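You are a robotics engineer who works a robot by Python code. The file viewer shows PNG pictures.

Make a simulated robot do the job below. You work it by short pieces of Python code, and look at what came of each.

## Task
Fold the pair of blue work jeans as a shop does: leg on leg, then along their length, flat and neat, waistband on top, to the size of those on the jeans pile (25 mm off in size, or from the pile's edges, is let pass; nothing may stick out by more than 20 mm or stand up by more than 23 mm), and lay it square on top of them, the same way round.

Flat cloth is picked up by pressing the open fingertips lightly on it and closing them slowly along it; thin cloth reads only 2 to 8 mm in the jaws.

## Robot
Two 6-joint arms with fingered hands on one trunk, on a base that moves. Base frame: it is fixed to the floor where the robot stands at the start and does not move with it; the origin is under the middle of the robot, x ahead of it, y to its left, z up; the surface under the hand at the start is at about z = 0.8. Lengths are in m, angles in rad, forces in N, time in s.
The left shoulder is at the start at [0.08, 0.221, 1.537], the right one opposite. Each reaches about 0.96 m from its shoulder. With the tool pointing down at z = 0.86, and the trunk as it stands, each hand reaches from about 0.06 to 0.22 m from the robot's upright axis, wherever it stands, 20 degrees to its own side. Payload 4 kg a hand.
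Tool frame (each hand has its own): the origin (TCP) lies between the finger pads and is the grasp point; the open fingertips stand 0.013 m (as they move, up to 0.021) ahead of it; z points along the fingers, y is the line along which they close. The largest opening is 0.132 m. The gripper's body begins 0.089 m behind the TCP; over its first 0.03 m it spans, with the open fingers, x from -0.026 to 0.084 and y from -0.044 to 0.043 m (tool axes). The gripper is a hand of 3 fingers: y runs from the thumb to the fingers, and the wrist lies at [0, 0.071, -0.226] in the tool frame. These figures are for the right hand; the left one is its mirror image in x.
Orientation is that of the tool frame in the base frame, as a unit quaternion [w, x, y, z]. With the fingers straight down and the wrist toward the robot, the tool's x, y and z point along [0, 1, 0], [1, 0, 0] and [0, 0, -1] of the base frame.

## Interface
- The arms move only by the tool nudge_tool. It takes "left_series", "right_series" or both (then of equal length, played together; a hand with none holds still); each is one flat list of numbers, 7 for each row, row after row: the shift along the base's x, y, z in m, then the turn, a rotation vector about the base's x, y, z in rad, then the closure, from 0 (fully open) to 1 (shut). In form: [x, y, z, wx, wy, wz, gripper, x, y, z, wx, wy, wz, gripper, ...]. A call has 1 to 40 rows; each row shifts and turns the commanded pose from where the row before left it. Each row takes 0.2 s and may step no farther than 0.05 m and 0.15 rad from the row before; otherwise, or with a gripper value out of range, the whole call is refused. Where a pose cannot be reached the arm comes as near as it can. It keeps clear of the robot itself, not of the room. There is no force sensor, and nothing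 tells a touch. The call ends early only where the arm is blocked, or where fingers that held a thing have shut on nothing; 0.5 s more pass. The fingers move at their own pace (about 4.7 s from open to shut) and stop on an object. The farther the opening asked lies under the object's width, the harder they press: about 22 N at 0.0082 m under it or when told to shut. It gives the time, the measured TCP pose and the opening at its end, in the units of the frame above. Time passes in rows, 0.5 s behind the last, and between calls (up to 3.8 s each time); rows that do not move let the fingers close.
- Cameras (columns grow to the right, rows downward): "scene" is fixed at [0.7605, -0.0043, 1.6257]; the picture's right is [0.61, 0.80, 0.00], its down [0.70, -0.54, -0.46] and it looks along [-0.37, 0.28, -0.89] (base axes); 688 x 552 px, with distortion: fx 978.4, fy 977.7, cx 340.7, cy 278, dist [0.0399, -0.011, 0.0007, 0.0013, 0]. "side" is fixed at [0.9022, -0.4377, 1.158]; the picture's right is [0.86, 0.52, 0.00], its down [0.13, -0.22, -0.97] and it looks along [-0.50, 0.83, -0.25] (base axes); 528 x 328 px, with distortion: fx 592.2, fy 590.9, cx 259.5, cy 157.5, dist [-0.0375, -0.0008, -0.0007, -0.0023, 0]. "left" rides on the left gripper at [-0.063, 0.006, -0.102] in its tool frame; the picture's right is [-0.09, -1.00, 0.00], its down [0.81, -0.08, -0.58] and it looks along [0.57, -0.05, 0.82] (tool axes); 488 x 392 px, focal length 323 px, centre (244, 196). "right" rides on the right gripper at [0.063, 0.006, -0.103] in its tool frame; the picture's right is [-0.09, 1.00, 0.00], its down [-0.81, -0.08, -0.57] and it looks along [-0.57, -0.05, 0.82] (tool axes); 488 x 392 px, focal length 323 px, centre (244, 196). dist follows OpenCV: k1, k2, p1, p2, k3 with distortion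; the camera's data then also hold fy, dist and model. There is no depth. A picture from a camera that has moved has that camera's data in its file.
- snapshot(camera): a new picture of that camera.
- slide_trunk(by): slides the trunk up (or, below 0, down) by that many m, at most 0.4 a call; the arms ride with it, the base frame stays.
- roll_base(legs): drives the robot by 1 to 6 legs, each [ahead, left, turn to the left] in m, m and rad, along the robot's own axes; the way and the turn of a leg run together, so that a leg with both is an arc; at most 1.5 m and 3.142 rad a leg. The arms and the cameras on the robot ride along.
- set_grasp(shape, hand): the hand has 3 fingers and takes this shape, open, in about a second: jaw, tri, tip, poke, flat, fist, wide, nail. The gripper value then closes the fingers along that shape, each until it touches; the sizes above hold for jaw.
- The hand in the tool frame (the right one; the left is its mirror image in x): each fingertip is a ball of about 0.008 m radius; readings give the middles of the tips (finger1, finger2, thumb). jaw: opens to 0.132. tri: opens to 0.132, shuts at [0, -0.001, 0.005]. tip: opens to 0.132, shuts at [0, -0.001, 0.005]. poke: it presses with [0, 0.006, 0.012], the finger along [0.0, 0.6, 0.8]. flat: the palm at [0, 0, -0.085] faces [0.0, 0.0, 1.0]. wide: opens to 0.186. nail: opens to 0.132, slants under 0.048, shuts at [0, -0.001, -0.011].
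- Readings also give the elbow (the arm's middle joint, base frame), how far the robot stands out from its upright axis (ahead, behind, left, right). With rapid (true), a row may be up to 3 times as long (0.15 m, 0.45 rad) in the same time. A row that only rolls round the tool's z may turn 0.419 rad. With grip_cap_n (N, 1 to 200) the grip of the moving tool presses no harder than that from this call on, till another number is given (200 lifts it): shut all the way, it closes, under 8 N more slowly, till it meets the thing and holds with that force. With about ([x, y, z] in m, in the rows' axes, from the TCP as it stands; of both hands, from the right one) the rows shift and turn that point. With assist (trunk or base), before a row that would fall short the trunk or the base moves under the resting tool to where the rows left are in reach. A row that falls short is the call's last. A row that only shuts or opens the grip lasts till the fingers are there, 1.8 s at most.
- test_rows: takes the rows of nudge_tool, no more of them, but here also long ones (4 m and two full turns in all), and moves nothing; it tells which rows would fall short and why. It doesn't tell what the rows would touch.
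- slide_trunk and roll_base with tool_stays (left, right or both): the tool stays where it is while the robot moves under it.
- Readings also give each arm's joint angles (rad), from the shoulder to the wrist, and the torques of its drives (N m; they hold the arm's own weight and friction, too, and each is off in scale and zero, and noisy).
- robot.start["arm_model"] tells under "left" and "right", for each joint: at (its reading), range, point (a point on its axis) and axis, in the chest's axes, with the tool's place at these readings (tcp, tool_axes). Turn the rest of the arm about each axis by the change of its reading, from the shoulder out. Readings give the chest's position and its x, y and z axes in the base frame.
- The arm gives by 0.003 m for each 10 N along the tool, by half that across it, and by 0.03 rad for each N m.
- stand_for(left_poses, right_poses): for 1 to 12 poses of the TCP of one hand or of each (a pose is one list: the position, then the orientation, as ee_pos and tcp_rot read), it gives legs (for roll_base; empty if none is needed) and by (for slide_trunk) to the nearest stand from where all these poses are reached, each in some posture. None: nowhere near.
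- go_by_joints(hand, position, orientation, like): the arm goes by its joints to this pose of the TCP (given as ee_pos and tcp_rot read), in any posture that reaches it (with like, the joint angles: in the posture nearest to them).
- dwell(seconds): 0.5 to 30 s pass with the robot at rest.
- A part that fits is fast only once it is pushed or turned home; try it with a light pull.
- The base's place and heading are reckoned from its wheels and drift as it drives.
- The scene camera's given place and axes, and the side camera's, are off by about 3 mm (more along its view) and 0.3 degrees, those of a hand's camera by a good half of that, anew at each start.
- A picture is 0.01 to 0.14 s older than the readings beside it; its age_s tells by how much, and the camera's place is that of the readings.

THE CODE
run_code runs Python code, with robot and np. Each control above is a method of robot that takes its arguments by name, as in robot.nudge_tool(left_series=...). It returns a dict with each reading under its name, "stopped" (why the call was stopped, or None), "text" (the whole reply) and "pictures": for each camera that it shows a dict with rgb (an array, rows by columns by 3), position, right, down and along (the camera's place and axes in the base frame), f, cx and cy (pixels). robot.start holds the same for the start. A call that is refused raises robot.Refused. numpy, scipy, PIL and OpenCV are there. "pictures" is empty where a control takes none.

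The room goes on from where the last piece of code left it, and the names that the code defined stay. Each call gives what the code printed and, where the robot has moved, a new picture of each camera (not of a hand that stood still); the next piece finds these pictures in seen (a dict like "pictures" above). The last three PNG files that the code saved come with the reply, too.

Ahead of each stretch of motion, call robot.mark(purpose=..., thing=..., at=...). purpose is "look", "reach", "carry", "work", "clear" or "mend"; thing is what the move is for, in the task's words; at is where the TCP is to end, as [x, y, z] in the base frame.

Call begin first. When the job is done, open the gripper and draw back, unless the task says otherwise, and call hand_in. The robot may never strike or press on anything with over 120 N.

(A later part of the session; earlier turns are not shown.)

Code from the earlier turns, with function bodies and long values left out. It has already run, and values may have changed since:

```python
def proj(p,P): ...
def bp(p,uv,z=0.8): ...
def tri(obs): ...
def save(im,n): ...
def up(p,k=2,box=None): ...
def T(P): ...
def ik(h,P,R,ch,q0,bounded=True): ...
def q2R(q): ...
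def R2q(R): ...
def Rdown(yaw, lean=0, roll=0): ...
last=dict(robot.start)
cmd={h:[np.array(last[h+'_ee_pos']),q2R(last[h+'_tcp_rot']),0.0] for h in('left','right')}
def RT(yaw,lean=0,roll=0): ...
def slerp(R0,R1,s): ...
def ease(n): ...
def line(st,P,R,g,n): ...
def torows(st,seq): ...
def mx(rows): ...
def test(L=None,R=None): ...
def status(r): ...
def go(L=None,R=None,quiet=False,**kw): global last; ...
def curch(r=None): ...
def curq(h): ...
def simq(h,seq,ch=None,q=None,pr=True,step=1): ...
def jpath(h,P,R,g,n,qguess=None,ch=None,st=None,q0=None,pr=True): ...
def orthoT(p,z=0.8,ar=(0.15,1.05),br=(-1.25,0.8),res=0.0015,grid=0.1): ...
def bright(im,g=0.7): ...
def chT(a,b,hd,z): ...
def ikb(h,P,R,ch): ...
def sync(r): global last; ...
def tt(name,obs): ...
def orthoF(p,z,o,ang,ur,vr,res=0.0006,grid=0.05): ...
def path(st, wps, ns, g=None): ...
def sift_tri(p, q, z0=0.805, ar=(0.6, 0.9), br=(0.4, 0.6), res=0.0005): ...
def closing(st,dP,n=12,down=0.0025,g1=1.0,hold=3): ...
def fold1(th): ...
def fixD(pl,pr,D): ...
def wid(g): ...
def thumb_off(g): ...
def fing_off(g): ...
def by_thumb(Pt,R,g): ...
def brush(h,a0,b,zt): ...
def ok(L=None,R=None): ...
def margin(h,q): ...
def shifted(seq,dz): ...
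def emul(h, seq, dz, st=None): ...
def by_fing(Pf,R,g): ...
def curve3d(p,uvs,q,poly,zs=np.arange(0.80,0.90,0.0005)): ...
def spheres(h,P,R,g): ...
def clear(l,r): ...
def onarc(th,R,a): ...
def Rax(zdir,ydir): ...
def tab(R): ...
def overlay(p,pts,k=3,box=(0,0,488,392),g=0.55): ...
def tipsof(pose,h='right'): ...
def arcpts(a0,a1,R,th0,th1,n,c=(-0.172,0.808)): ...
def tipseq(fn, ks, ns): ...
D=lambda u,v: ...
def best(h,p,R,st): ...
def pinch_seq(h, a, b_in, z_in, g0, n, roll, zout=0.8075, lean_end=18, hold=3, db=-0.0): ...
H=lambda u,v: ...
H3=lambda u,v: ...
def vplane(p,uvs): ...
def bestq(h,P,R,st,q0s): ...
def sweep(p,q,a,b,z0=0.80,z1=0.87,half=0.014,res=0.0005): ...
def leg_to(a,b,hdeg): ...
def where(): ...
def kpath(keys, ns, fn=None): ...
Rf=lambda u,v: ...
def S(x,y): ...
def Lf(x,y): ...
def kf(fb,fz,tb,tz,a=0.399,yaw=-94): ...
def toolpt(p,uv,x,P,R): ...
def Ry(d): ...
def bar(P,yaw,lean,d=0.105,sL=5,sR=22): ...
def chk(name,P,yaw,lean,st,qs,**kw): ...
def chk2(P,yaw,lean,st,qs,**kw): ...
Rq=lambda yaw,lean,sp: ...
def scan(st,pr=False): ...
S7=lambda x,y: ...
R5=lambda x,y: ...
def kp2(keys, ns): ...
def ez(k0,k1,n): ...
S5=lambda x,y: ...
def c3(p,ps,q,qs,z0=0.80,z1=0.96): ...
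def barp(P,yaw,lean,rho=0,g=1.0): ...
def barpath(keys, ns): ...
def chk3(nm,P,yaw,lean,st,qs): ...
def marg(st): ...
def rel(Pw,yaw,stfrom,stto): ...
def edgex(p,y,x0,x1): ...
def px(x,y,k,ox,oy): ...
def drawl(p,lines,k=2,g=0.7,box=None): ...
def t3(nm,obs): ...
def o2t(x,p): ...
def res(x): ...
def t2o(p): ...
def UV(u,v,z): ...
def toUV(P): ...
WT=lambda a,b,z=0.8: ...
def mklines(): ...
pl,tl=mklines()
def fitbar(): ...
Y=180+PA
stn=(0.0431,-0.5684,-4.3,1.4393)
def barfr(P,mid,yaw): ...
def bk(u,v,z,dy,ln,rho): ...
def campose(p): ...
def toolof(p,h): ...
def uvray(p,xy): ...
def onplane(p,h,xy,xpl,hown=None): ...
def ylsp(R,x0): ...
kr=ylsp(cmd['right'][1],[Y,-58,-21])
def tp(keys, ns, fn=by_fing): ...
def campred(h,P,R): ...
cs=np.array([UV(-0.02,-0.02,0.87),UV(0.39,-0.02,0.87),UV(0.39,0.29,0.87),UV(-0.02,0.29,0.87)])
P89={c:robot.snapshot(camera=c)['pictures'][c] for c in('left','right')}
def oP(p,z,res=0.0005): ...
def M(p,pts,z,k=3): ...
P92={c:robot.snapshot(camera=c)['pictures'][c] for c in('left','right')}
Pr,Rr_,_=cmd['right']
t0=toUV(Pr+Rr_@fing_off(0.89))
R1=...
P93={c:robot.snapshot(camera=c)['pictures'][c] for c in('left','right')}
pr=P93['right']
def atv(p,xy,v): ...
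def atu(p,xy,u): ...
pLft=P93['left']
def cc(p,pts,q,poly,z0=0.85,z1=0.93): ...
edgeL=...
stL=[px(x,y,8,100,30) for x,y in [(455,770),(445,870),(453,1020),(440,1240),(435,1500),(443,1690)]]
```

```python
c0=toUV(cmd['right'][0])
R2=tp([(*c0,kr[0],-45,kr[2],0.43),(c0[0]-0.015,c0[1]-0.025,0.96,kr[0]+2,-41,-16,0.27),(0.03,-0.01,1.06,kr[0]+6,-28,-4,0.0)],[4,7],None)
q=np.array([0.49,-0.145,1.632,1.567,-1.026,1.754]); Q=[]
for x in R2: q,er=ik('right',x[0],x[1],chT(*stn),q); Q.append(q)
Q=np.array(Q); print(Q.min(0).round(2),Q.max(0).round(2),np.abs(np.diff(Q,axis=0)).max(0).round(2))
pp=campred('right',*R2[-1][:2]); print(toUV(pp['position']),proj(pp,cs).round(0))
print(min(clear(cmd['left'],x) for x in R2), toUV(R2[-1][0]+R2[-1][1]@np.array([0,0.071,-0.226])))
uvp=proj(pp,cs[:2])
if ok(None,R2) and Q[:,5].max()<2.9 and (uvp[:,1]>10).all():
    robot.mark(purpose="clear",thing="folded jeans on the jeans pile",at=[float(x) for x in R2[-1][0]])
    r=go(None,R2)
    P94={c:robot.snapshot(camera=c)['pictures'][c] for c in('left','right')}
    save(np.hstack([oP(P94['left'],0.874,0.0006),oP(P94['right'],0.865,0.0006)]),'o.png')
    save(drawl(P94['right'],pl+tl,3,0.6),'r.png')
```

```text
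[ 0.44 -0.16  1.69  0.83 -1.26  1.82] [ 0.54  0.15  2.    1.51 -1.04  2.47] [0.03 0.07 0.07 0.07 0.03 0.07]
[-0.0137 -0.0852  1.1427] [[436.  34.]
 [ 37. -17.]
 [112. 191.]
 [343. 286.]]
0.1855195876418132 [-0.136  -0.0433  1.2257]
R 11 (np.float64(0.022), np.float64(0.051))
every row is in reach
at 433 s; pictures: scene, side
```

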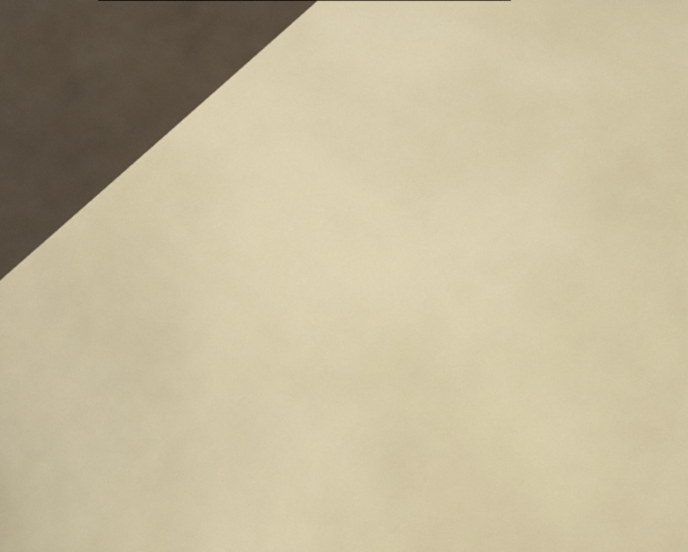

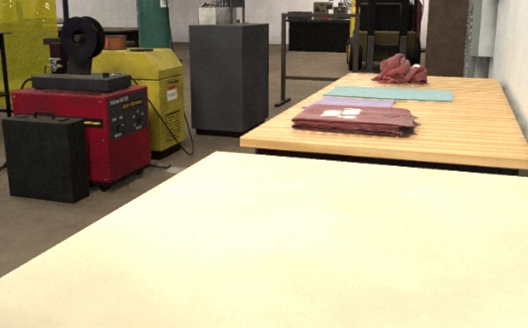

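```python
R2=tp([(*c0,kr[0],-45,kr[2],0.43),(c0[0]-0.015,c0[1]-0.025,0.96,kr[0],-41,-14,0.27),(0.04,-0.012,1.06,kr[0],-26,7,0.0)],[4,7],None)
q=np.array([0.49,-0.145,1.632,1.567,-1.026,1.754]); Q=[]
for x in R2: q,er=ik('right',x[0],x[1],chT(*stn),q); Q.append(q)
Q=np.array(Q); print(Q.min(0).round(2),Q.max(0).round(2),np.abs(np.diff(Q,axis=0)).max(0).round(2))
pp=campred('right',*R2[-1][:2]); print(toUV(pp['position']),proj(pp,cs).round(0))
print(min(clear(cmd['left'],x) for x in R2), toUV(R2[-1][0]+R2[-1][1]@np.array([0,0.071,-0.226])))
uvp=proj(pp,cs[:2])
if ok(None,R2) and Q[:,5].max()<2.9 and (uvp[:,1]>10).all():
    robot.mark(purpose="clear",thing="folded jeans on the jeans pile",at=[float(x) for x in R2[-1][0]])
    r=go(None,R2)
    P94={c:robot.snapshot(camera=c)['pictures'][c] for c in('left','right')}
    save(np.hstack([oP(P94['left'],0.874,0.0006),oP(P94['right'],0.865,0.0006)]),'o.png')
    save(drawl(P94['right'],pl+tl,3,0.6),'r.png')
```

```text
[ 0.3  -0.19  1.7   0.47 -1.1   1.82] [ 0.52  0.1   2.09  1.51 -0.99  2.6 ] [0.05 0.07 0.08 0.13 0.04 0.09]
[-0.0135 -0.0624  1.1549] [[431.  70.]
 [ 66.  79.]
 [129. 267.]
 [384. 348.]]
0.153380040241405 [-0.1221  0.0155  1.2305]
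R 11 (np.float64(0.0237), np.float64(0.081))
every row is in reach
t 435.3 stopped None base [0.1632, -0.5462, 0.139] chest [0.1693, -0.5477, 1.4393]
left abz [ 0.6776 -0.6631  1.1907] err [-0.0009 -0.      0.0007] rot [-0.001  0.003 -0.002] w 0.1318 q [-0.592, 0.817, 0.0, 1.482, -0.668, -1.773, -2.67] 
   tq [-0.99, 19.65, -0.15, 5.7, -0.57, 0.19, -0.18] tips [[-0.012, 0.074, 0.0051], [0.0123, 0.0748, 0.0041], [-0.0001, -0.0751, 0.0037]]
right abz [ 0.6264 -0.9337  1.0606] err [-0.0002  0.0002  0.0006] rot [-0.001  0.002  0.001] w 0.1318 q [0.298, 0.099, 0.0, 2.075, 0.466, -1.105, 2.604] 
   tq [-0.22, 15.89, -0.89, 7.93, 0.06, 0.8, -0.11] tips [[0.0119, 0.0735, 0.0049], [-0.0111, 0.0744, 0.0056], [0.0005, -0.0755, 0.0033]]
at 435 s; pictures: scene, right, side, o.png, r.png
```

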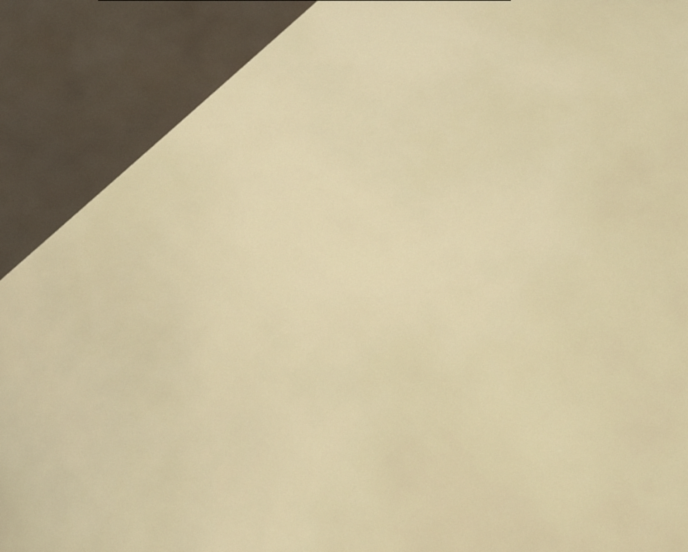

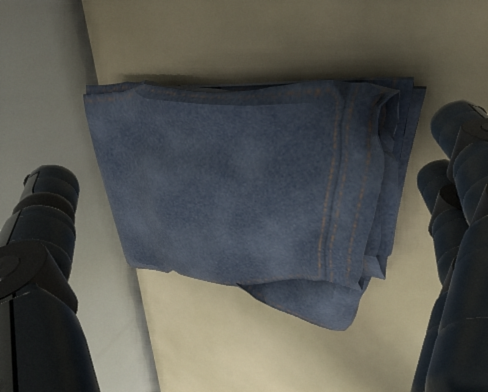

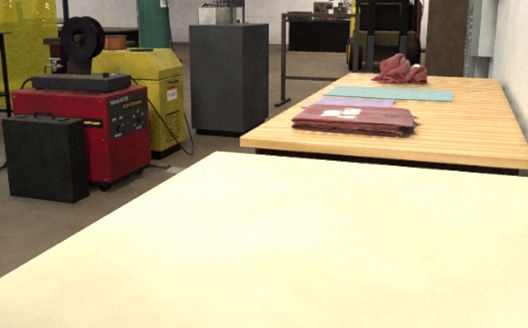

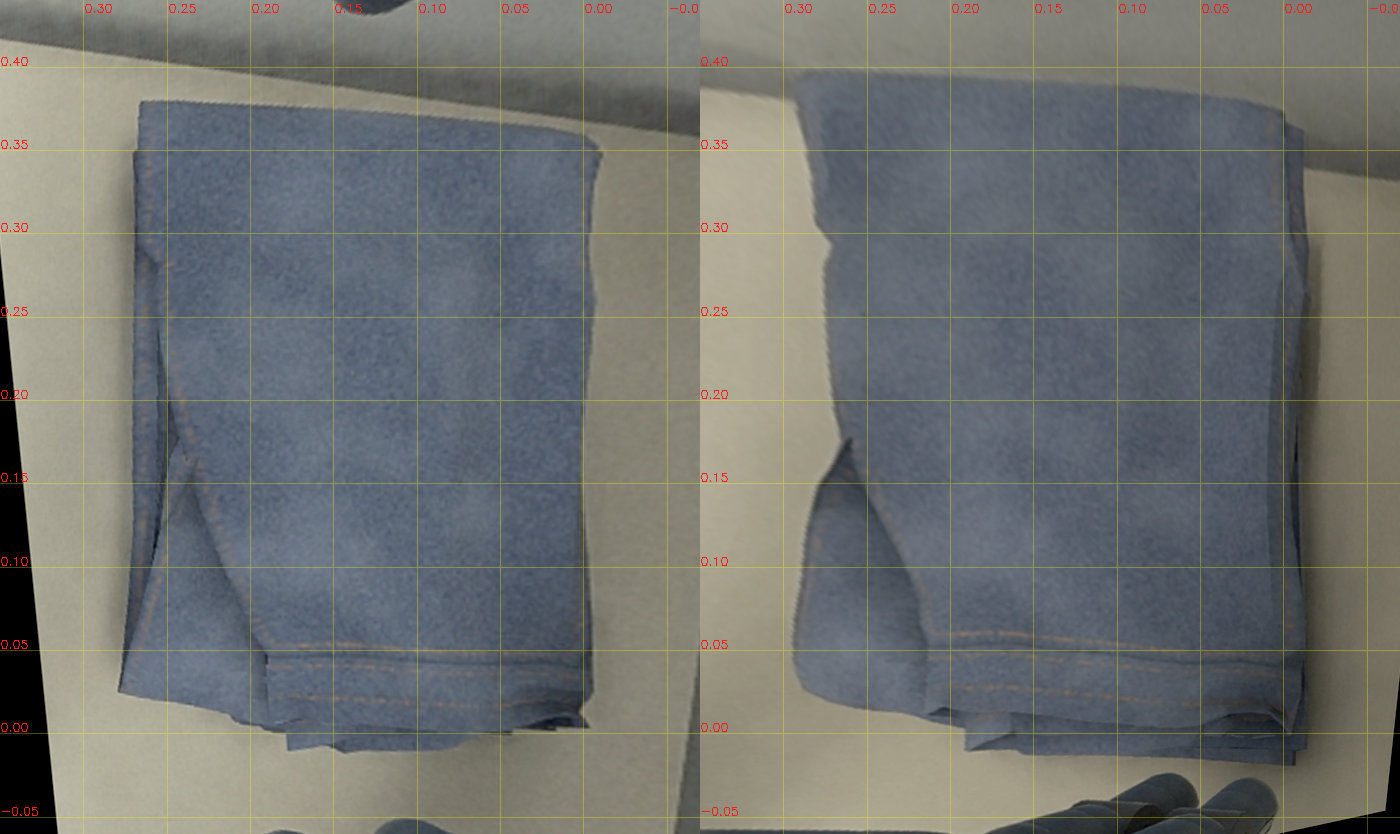

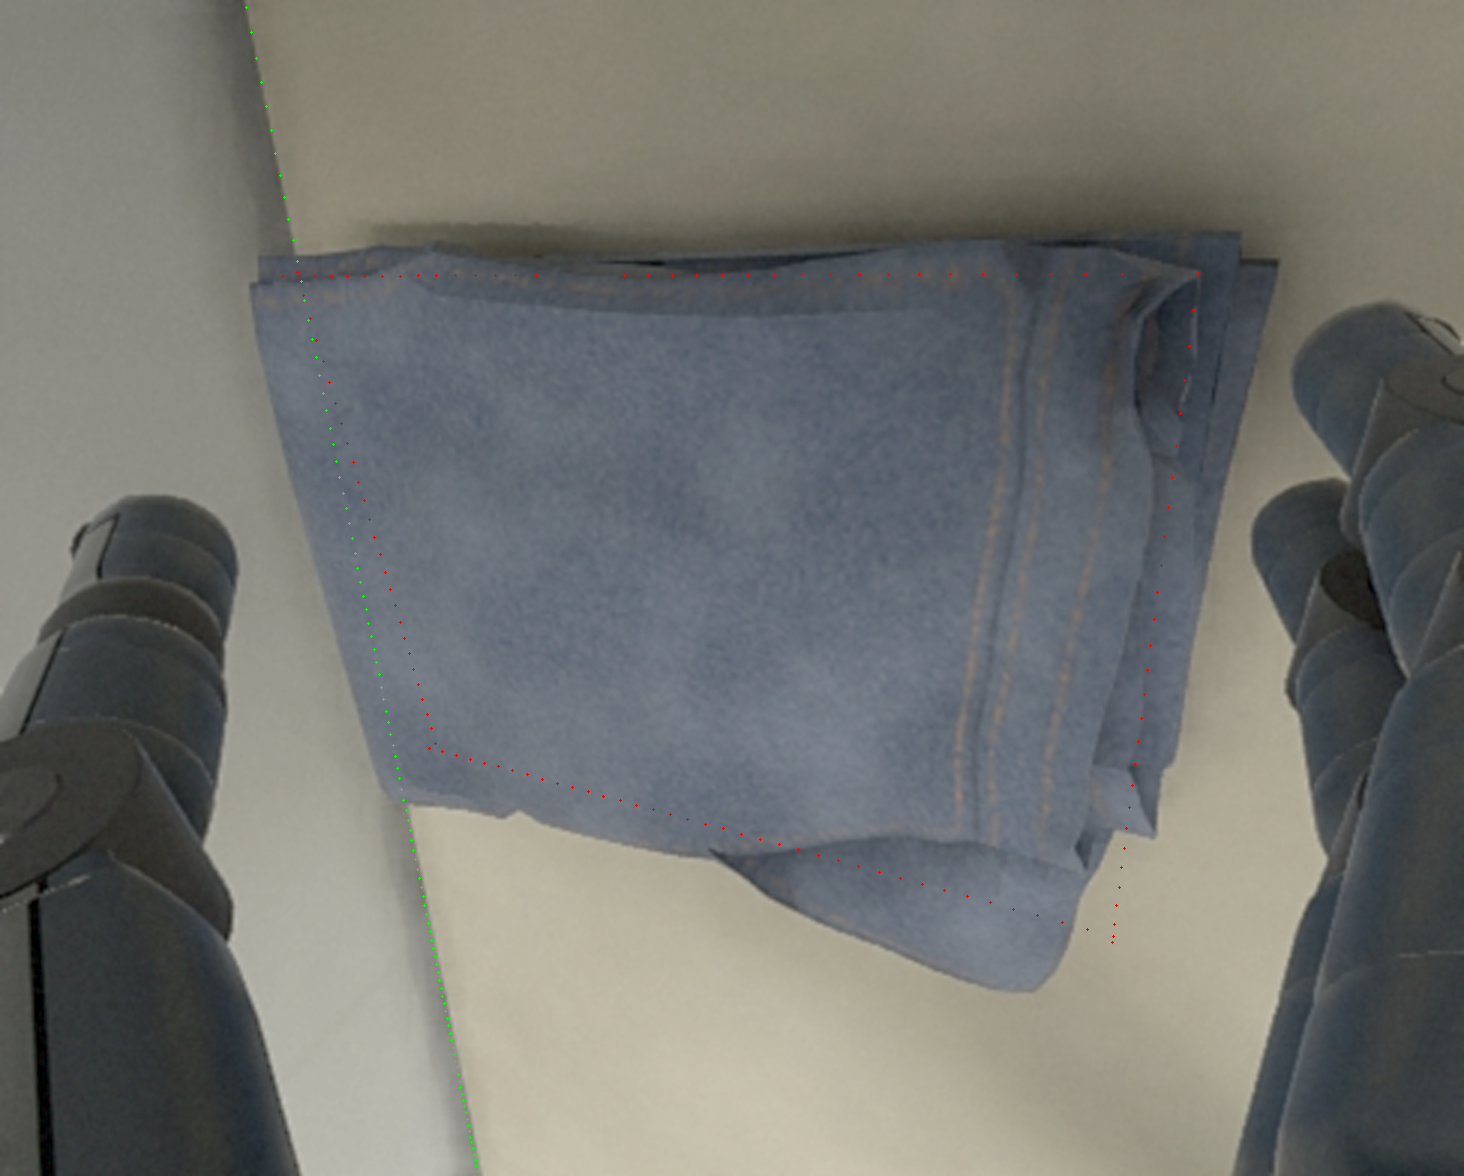

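```python
def t3(nm,obs):
    X,e=tri([(p,np.array(px(x,y,3,0,0))) for p,(x,y) in obs]); print(nm,toUV(X).round(4),[x.tolist() for x in e])
t3('pile top outer wb corner',[(P89['left'],(430,318)),(P93['right'],(918,652))])
t3('pile low outer wb corner',[(P89['left'],(295,160)),(P93['right'],(992,612))])
t3('pile low centre wb corner',[(P89['left'],(413,876)),(P94['right'],(1278,260))])
for z in (0.835,0.842,0.848): print('pile top centre corner',z,M(P94['right'],[(1240,232)],z),'far',M(P94['right'],[(260,256),(375,246),(600,258),(800,251)],z))
save(bright(up(P94['left'],5,(110,30,430,265)),0.6),'l.png')
save(bright(up(P94['right'],5,(70,60,440,340)),0.6),'r.png')
```

```text
pile top outer wb corner [-0.0048  0.1874  0.8409] [[-3.0, 0.1], [-1.7, -0.3]]
pile low outer wb corner [-0.0077  0.2     0.8128] [[-4.2, 0.2], [-2.2, -0.6]]
pile low centre wb corner [-0.0184  0.0039  0.8109] [[-1.5, 1.2], [-1.9, 0.3]]
pile top centre corner 0.835 [[-0.009, -0.009]] far [[0.399, -0.006], [0.325, -0.01], [0.21, -0.004], [0.126, -0.005]]
pile top centre corner 0.842 [[-0.009, -0.01]] far [[0.39, -0.008], [0.318, -0.011], [0.205, -0.005], [0.123, -0.006]]
pile top centre corner 0.848 [[-0.009, -0.011]] far [[0.383, -0.009], [0.311, -0.012], [0.2, -0.006], [0.121, -0.008]]
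at 435 s; pictures: l.png, r.png
```

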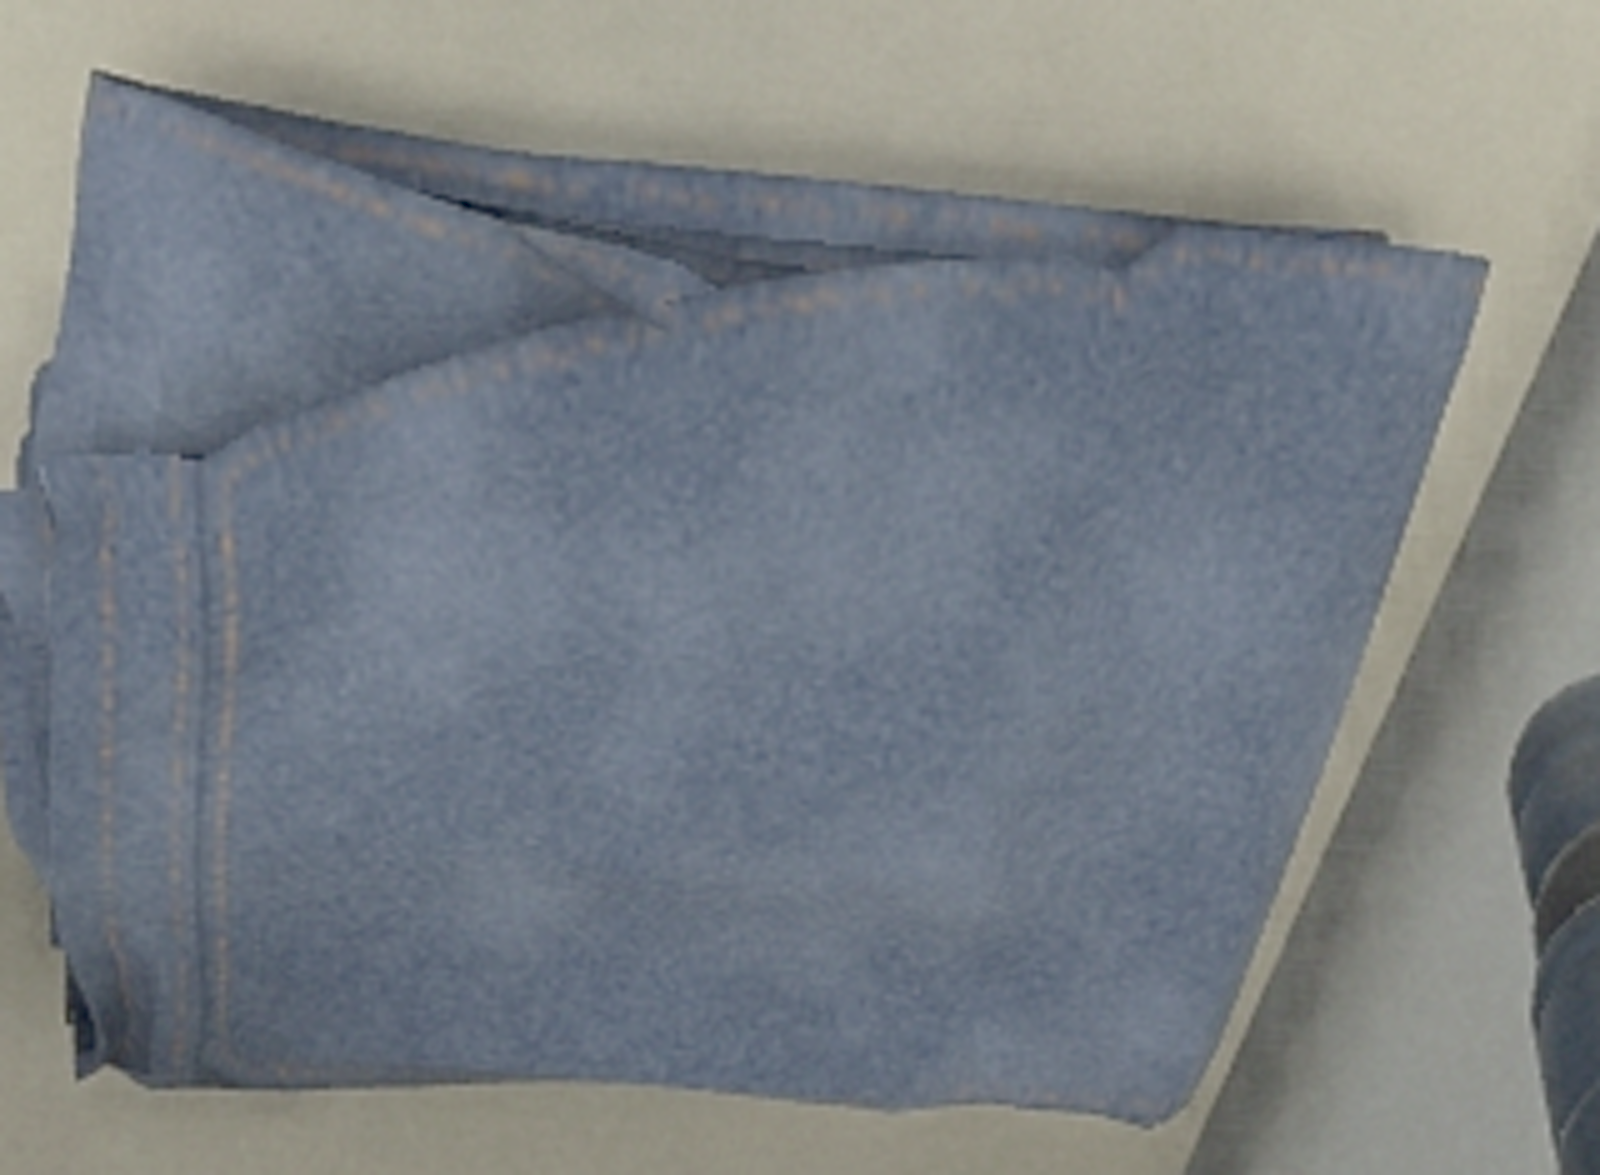

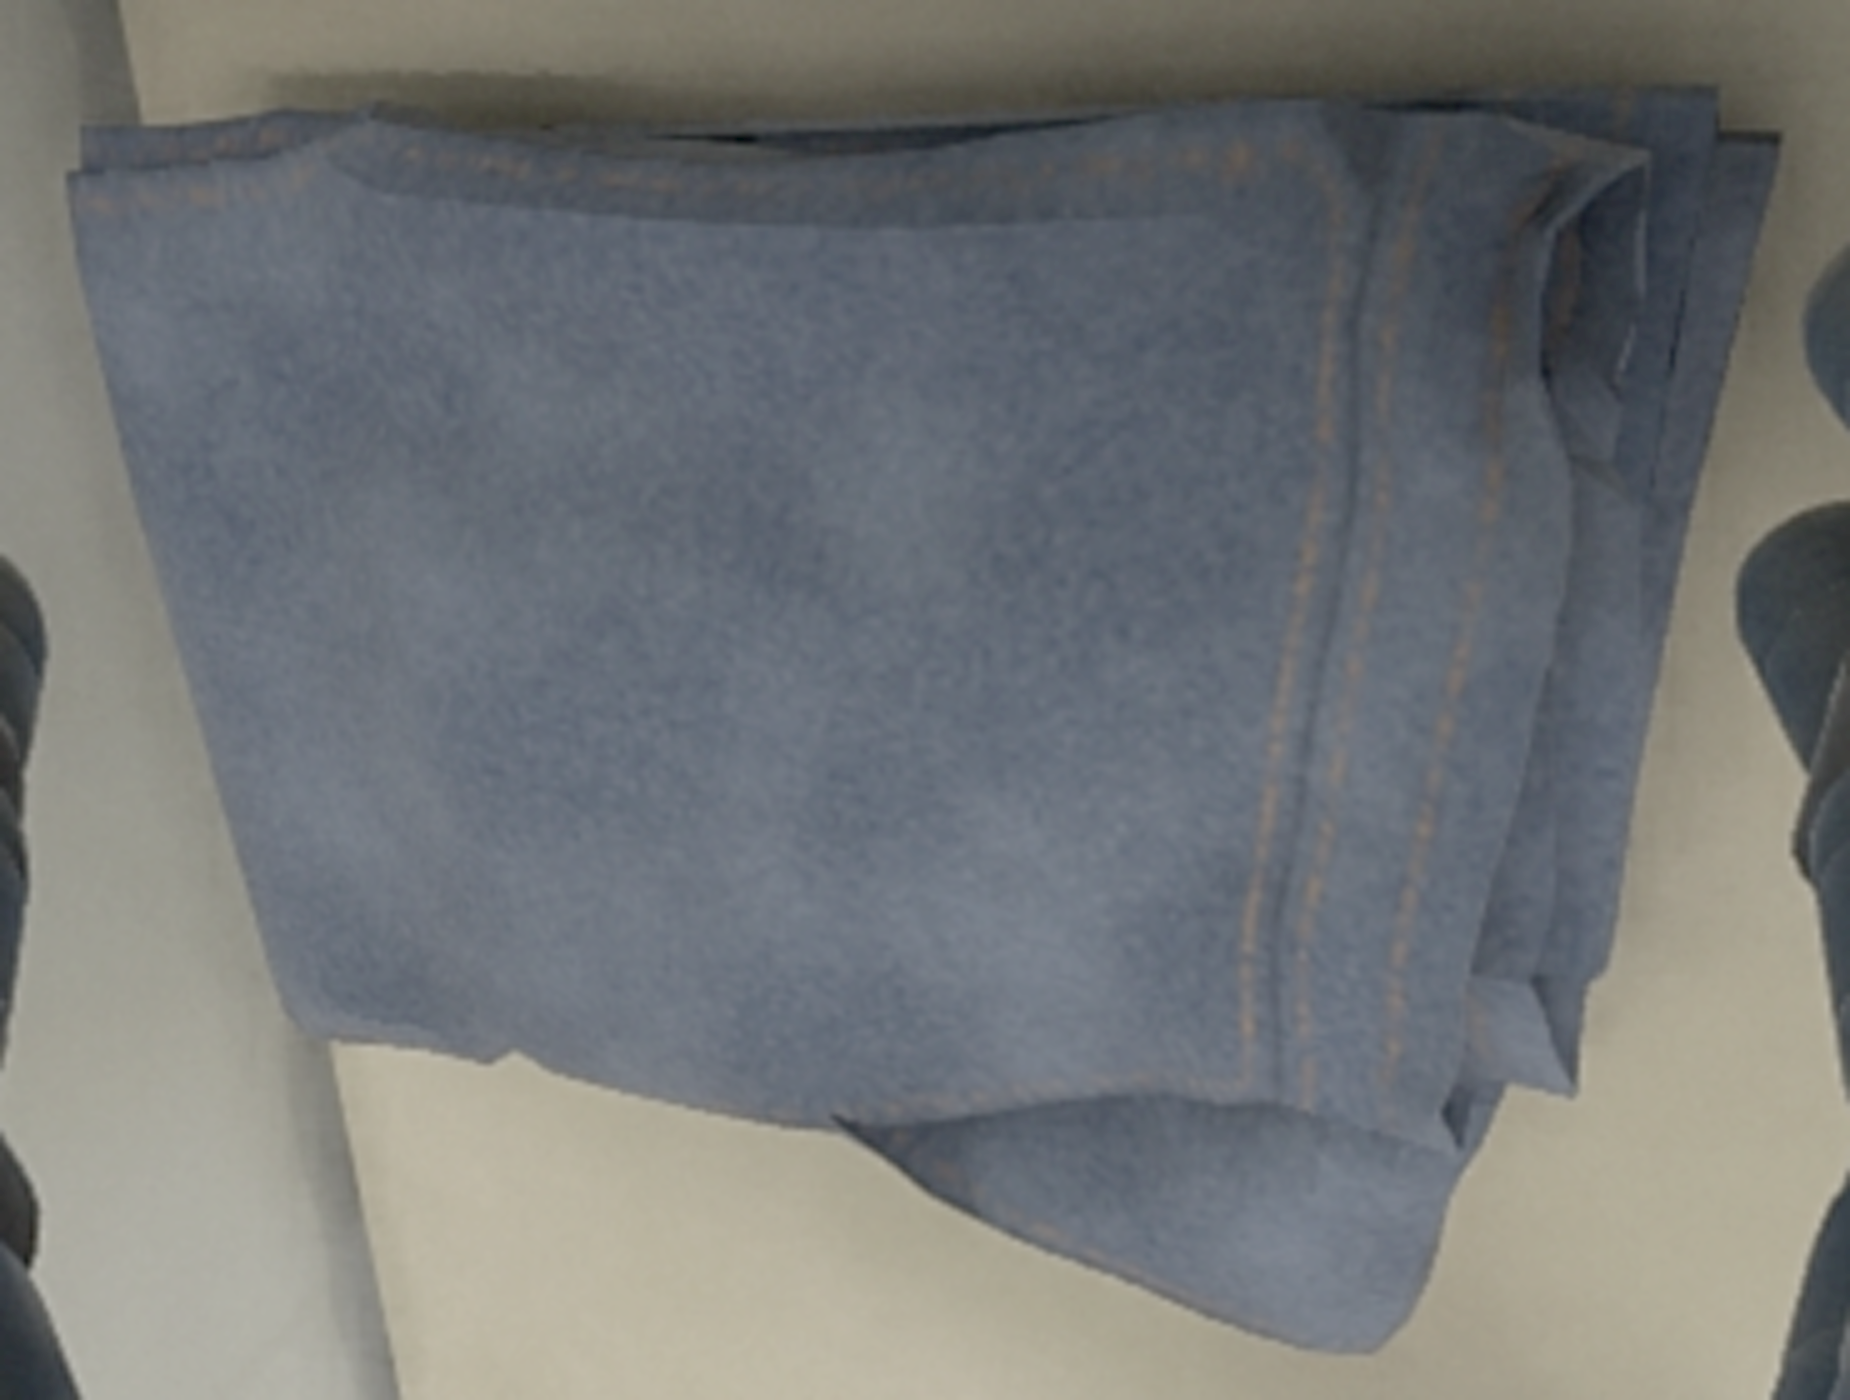

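```python
cl=toUV(cmd['left'][0]); cr=toUV(cmd['right'][0])
L=tp([(*cl,Y,-4,-10,0),((cl[0]+0.04)/2,0.265,1.185,Y,-10,-6,0),(0.04,0.28,1.18,Y,-16,-2,0)],[3,3],None)
Rr=tp([(*cr,kr[0],-26,7,0),(0.015,0.005,1.10,kr[0],-27,4,0),(-0.01,0.02,1.135,kr[0],-28,2,0)],[3,3],None)
Q=[]; ql=np.array([-0.592,0.817,1.482,-0.668,-1.773,-2.67]); qr=np.array([0.298,0.099,2.075,0.466,-1.105,2.604])
for a_,b_ in zip(L,Rr):
    ql,_=ik('left',a_[0],a_[1],chT(*stn),ql); qr,_=ik('right',b_[0],b_[1],chT(*stn),qr); Q.append(np.r_[ql,qr])
print(np.array(Q)[-1].round(2),min(clear(a_,b_) for a_,b_ in zip(L,Rr)))
if ok(L,Rr):
    robot.mark(purpose="clear",thing="folded jeans on the jeans pile",at=[float(x) for x in Rr[-1][0]])
    r=go(L,Rr)
    P95={c:robot.snapshot(camera=c)['pictures'][c] for c in('left','right')}
    save(np.hstack([oP(P95['left'],0.874,0.0006),oP(P95['right'],0.874,0.0006)]),'o.png')
```

```text
[-0.74  0.48  2.01 -0.8  -1.76 -2.63  0.36  0.09  2.33  0.56 -1.34  2.72] 0.1372794986564768
L 6 (np.float64(0.0183), np.float64(0.042))
R 6 (np.float64(0.0172), np.float64(0.02))
every row is in reach
t 437.0 stopped None base [0.1632, -0.5462, 0.139] chest [0.1681, -0.5478, 1.4393]
left abz [ 0.5729 -0.6465  1.1803] err [-0.0009  0.0002  0.0003] rot [0.003 0.002 0.002] w 0.1318 q [-0.74, 0.485, 0.0, 2.023, -0.813, -1.768, -2.639] 
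   tq [0.06, 15.18, 0.04, 4.45, -0.43, 0.42, -0.21] tips [[-0.012, 0.074, 0.0051], [0.0123, 0.0748, 0.0041], [-0.0001, -0.0751, 0.0037]]
right abz [ 0.5719 -0.9112  1.1354] err [0.0003 0.0003 0.0004] rot [-0.002 -0.002  0.002] w 0.1318 q [0.36, 0.091, 0.0, 2.334, 0.559, -1.342, 2.721] 
   tq [0.36, 14.92, -0.66, 6.28, 0.1, 0.89, -0.01] tips [[0.0119, 0.0735, 0.0049], [-0.0111, 0.0744, 0.0056], [0.0005, -0.0755, 0.0033]]
at 437 s; pictures: scene, right, left, side, o.png
```

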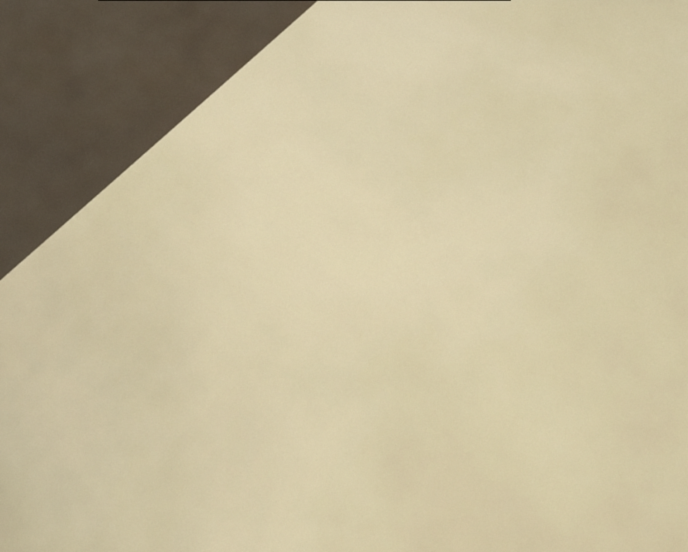

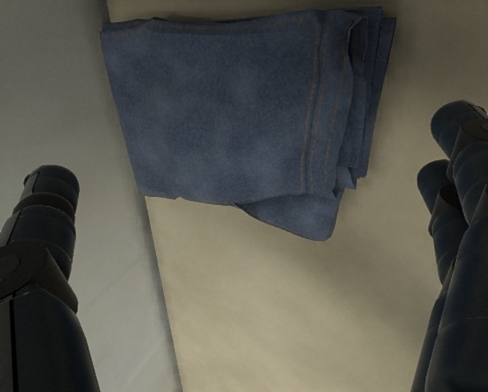

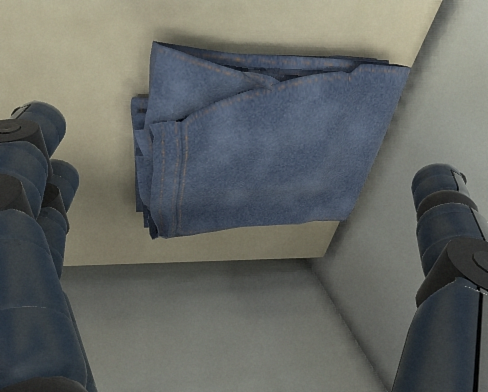

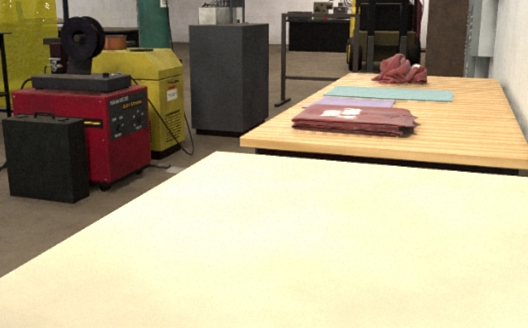

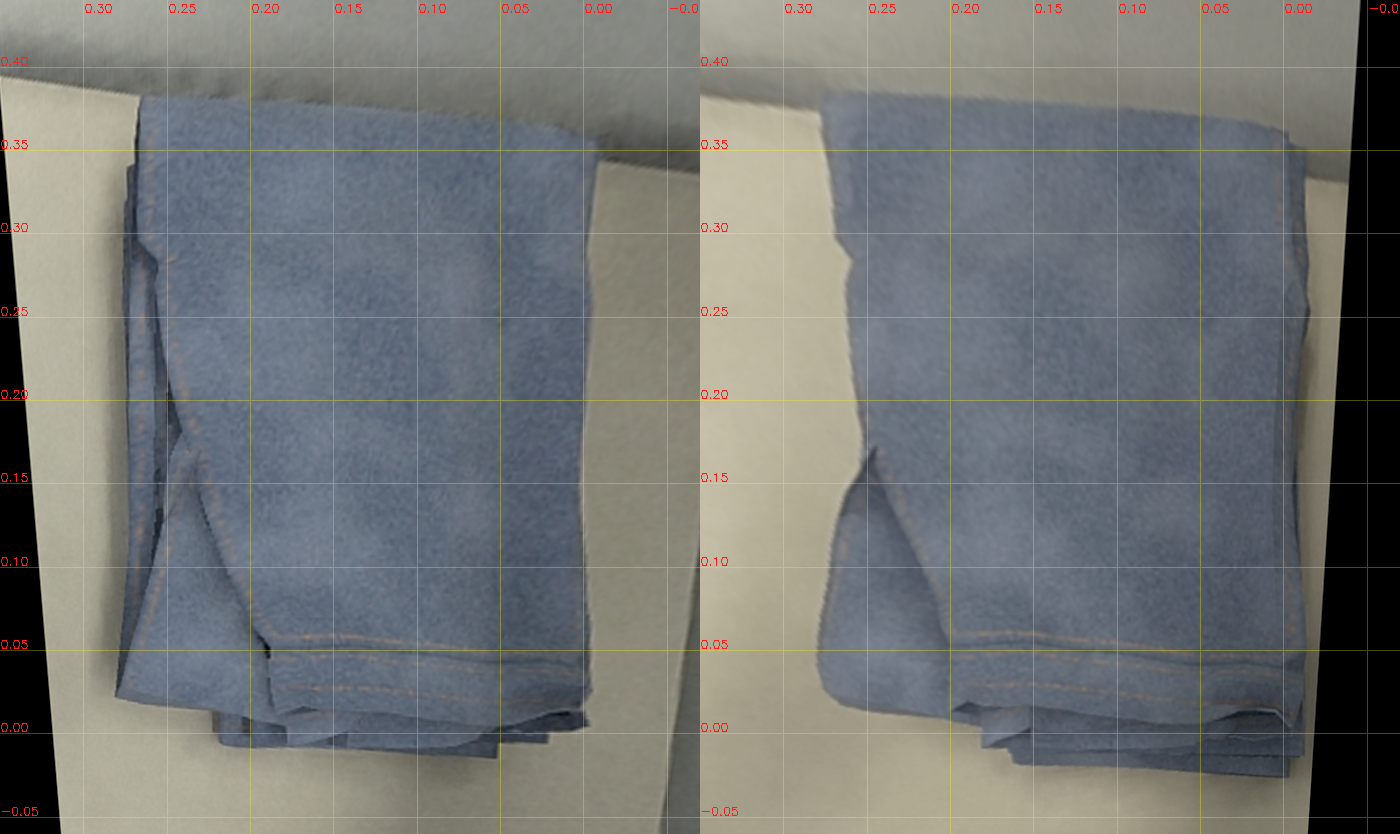

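Request:
hand_in()

```text
Handed in.
```

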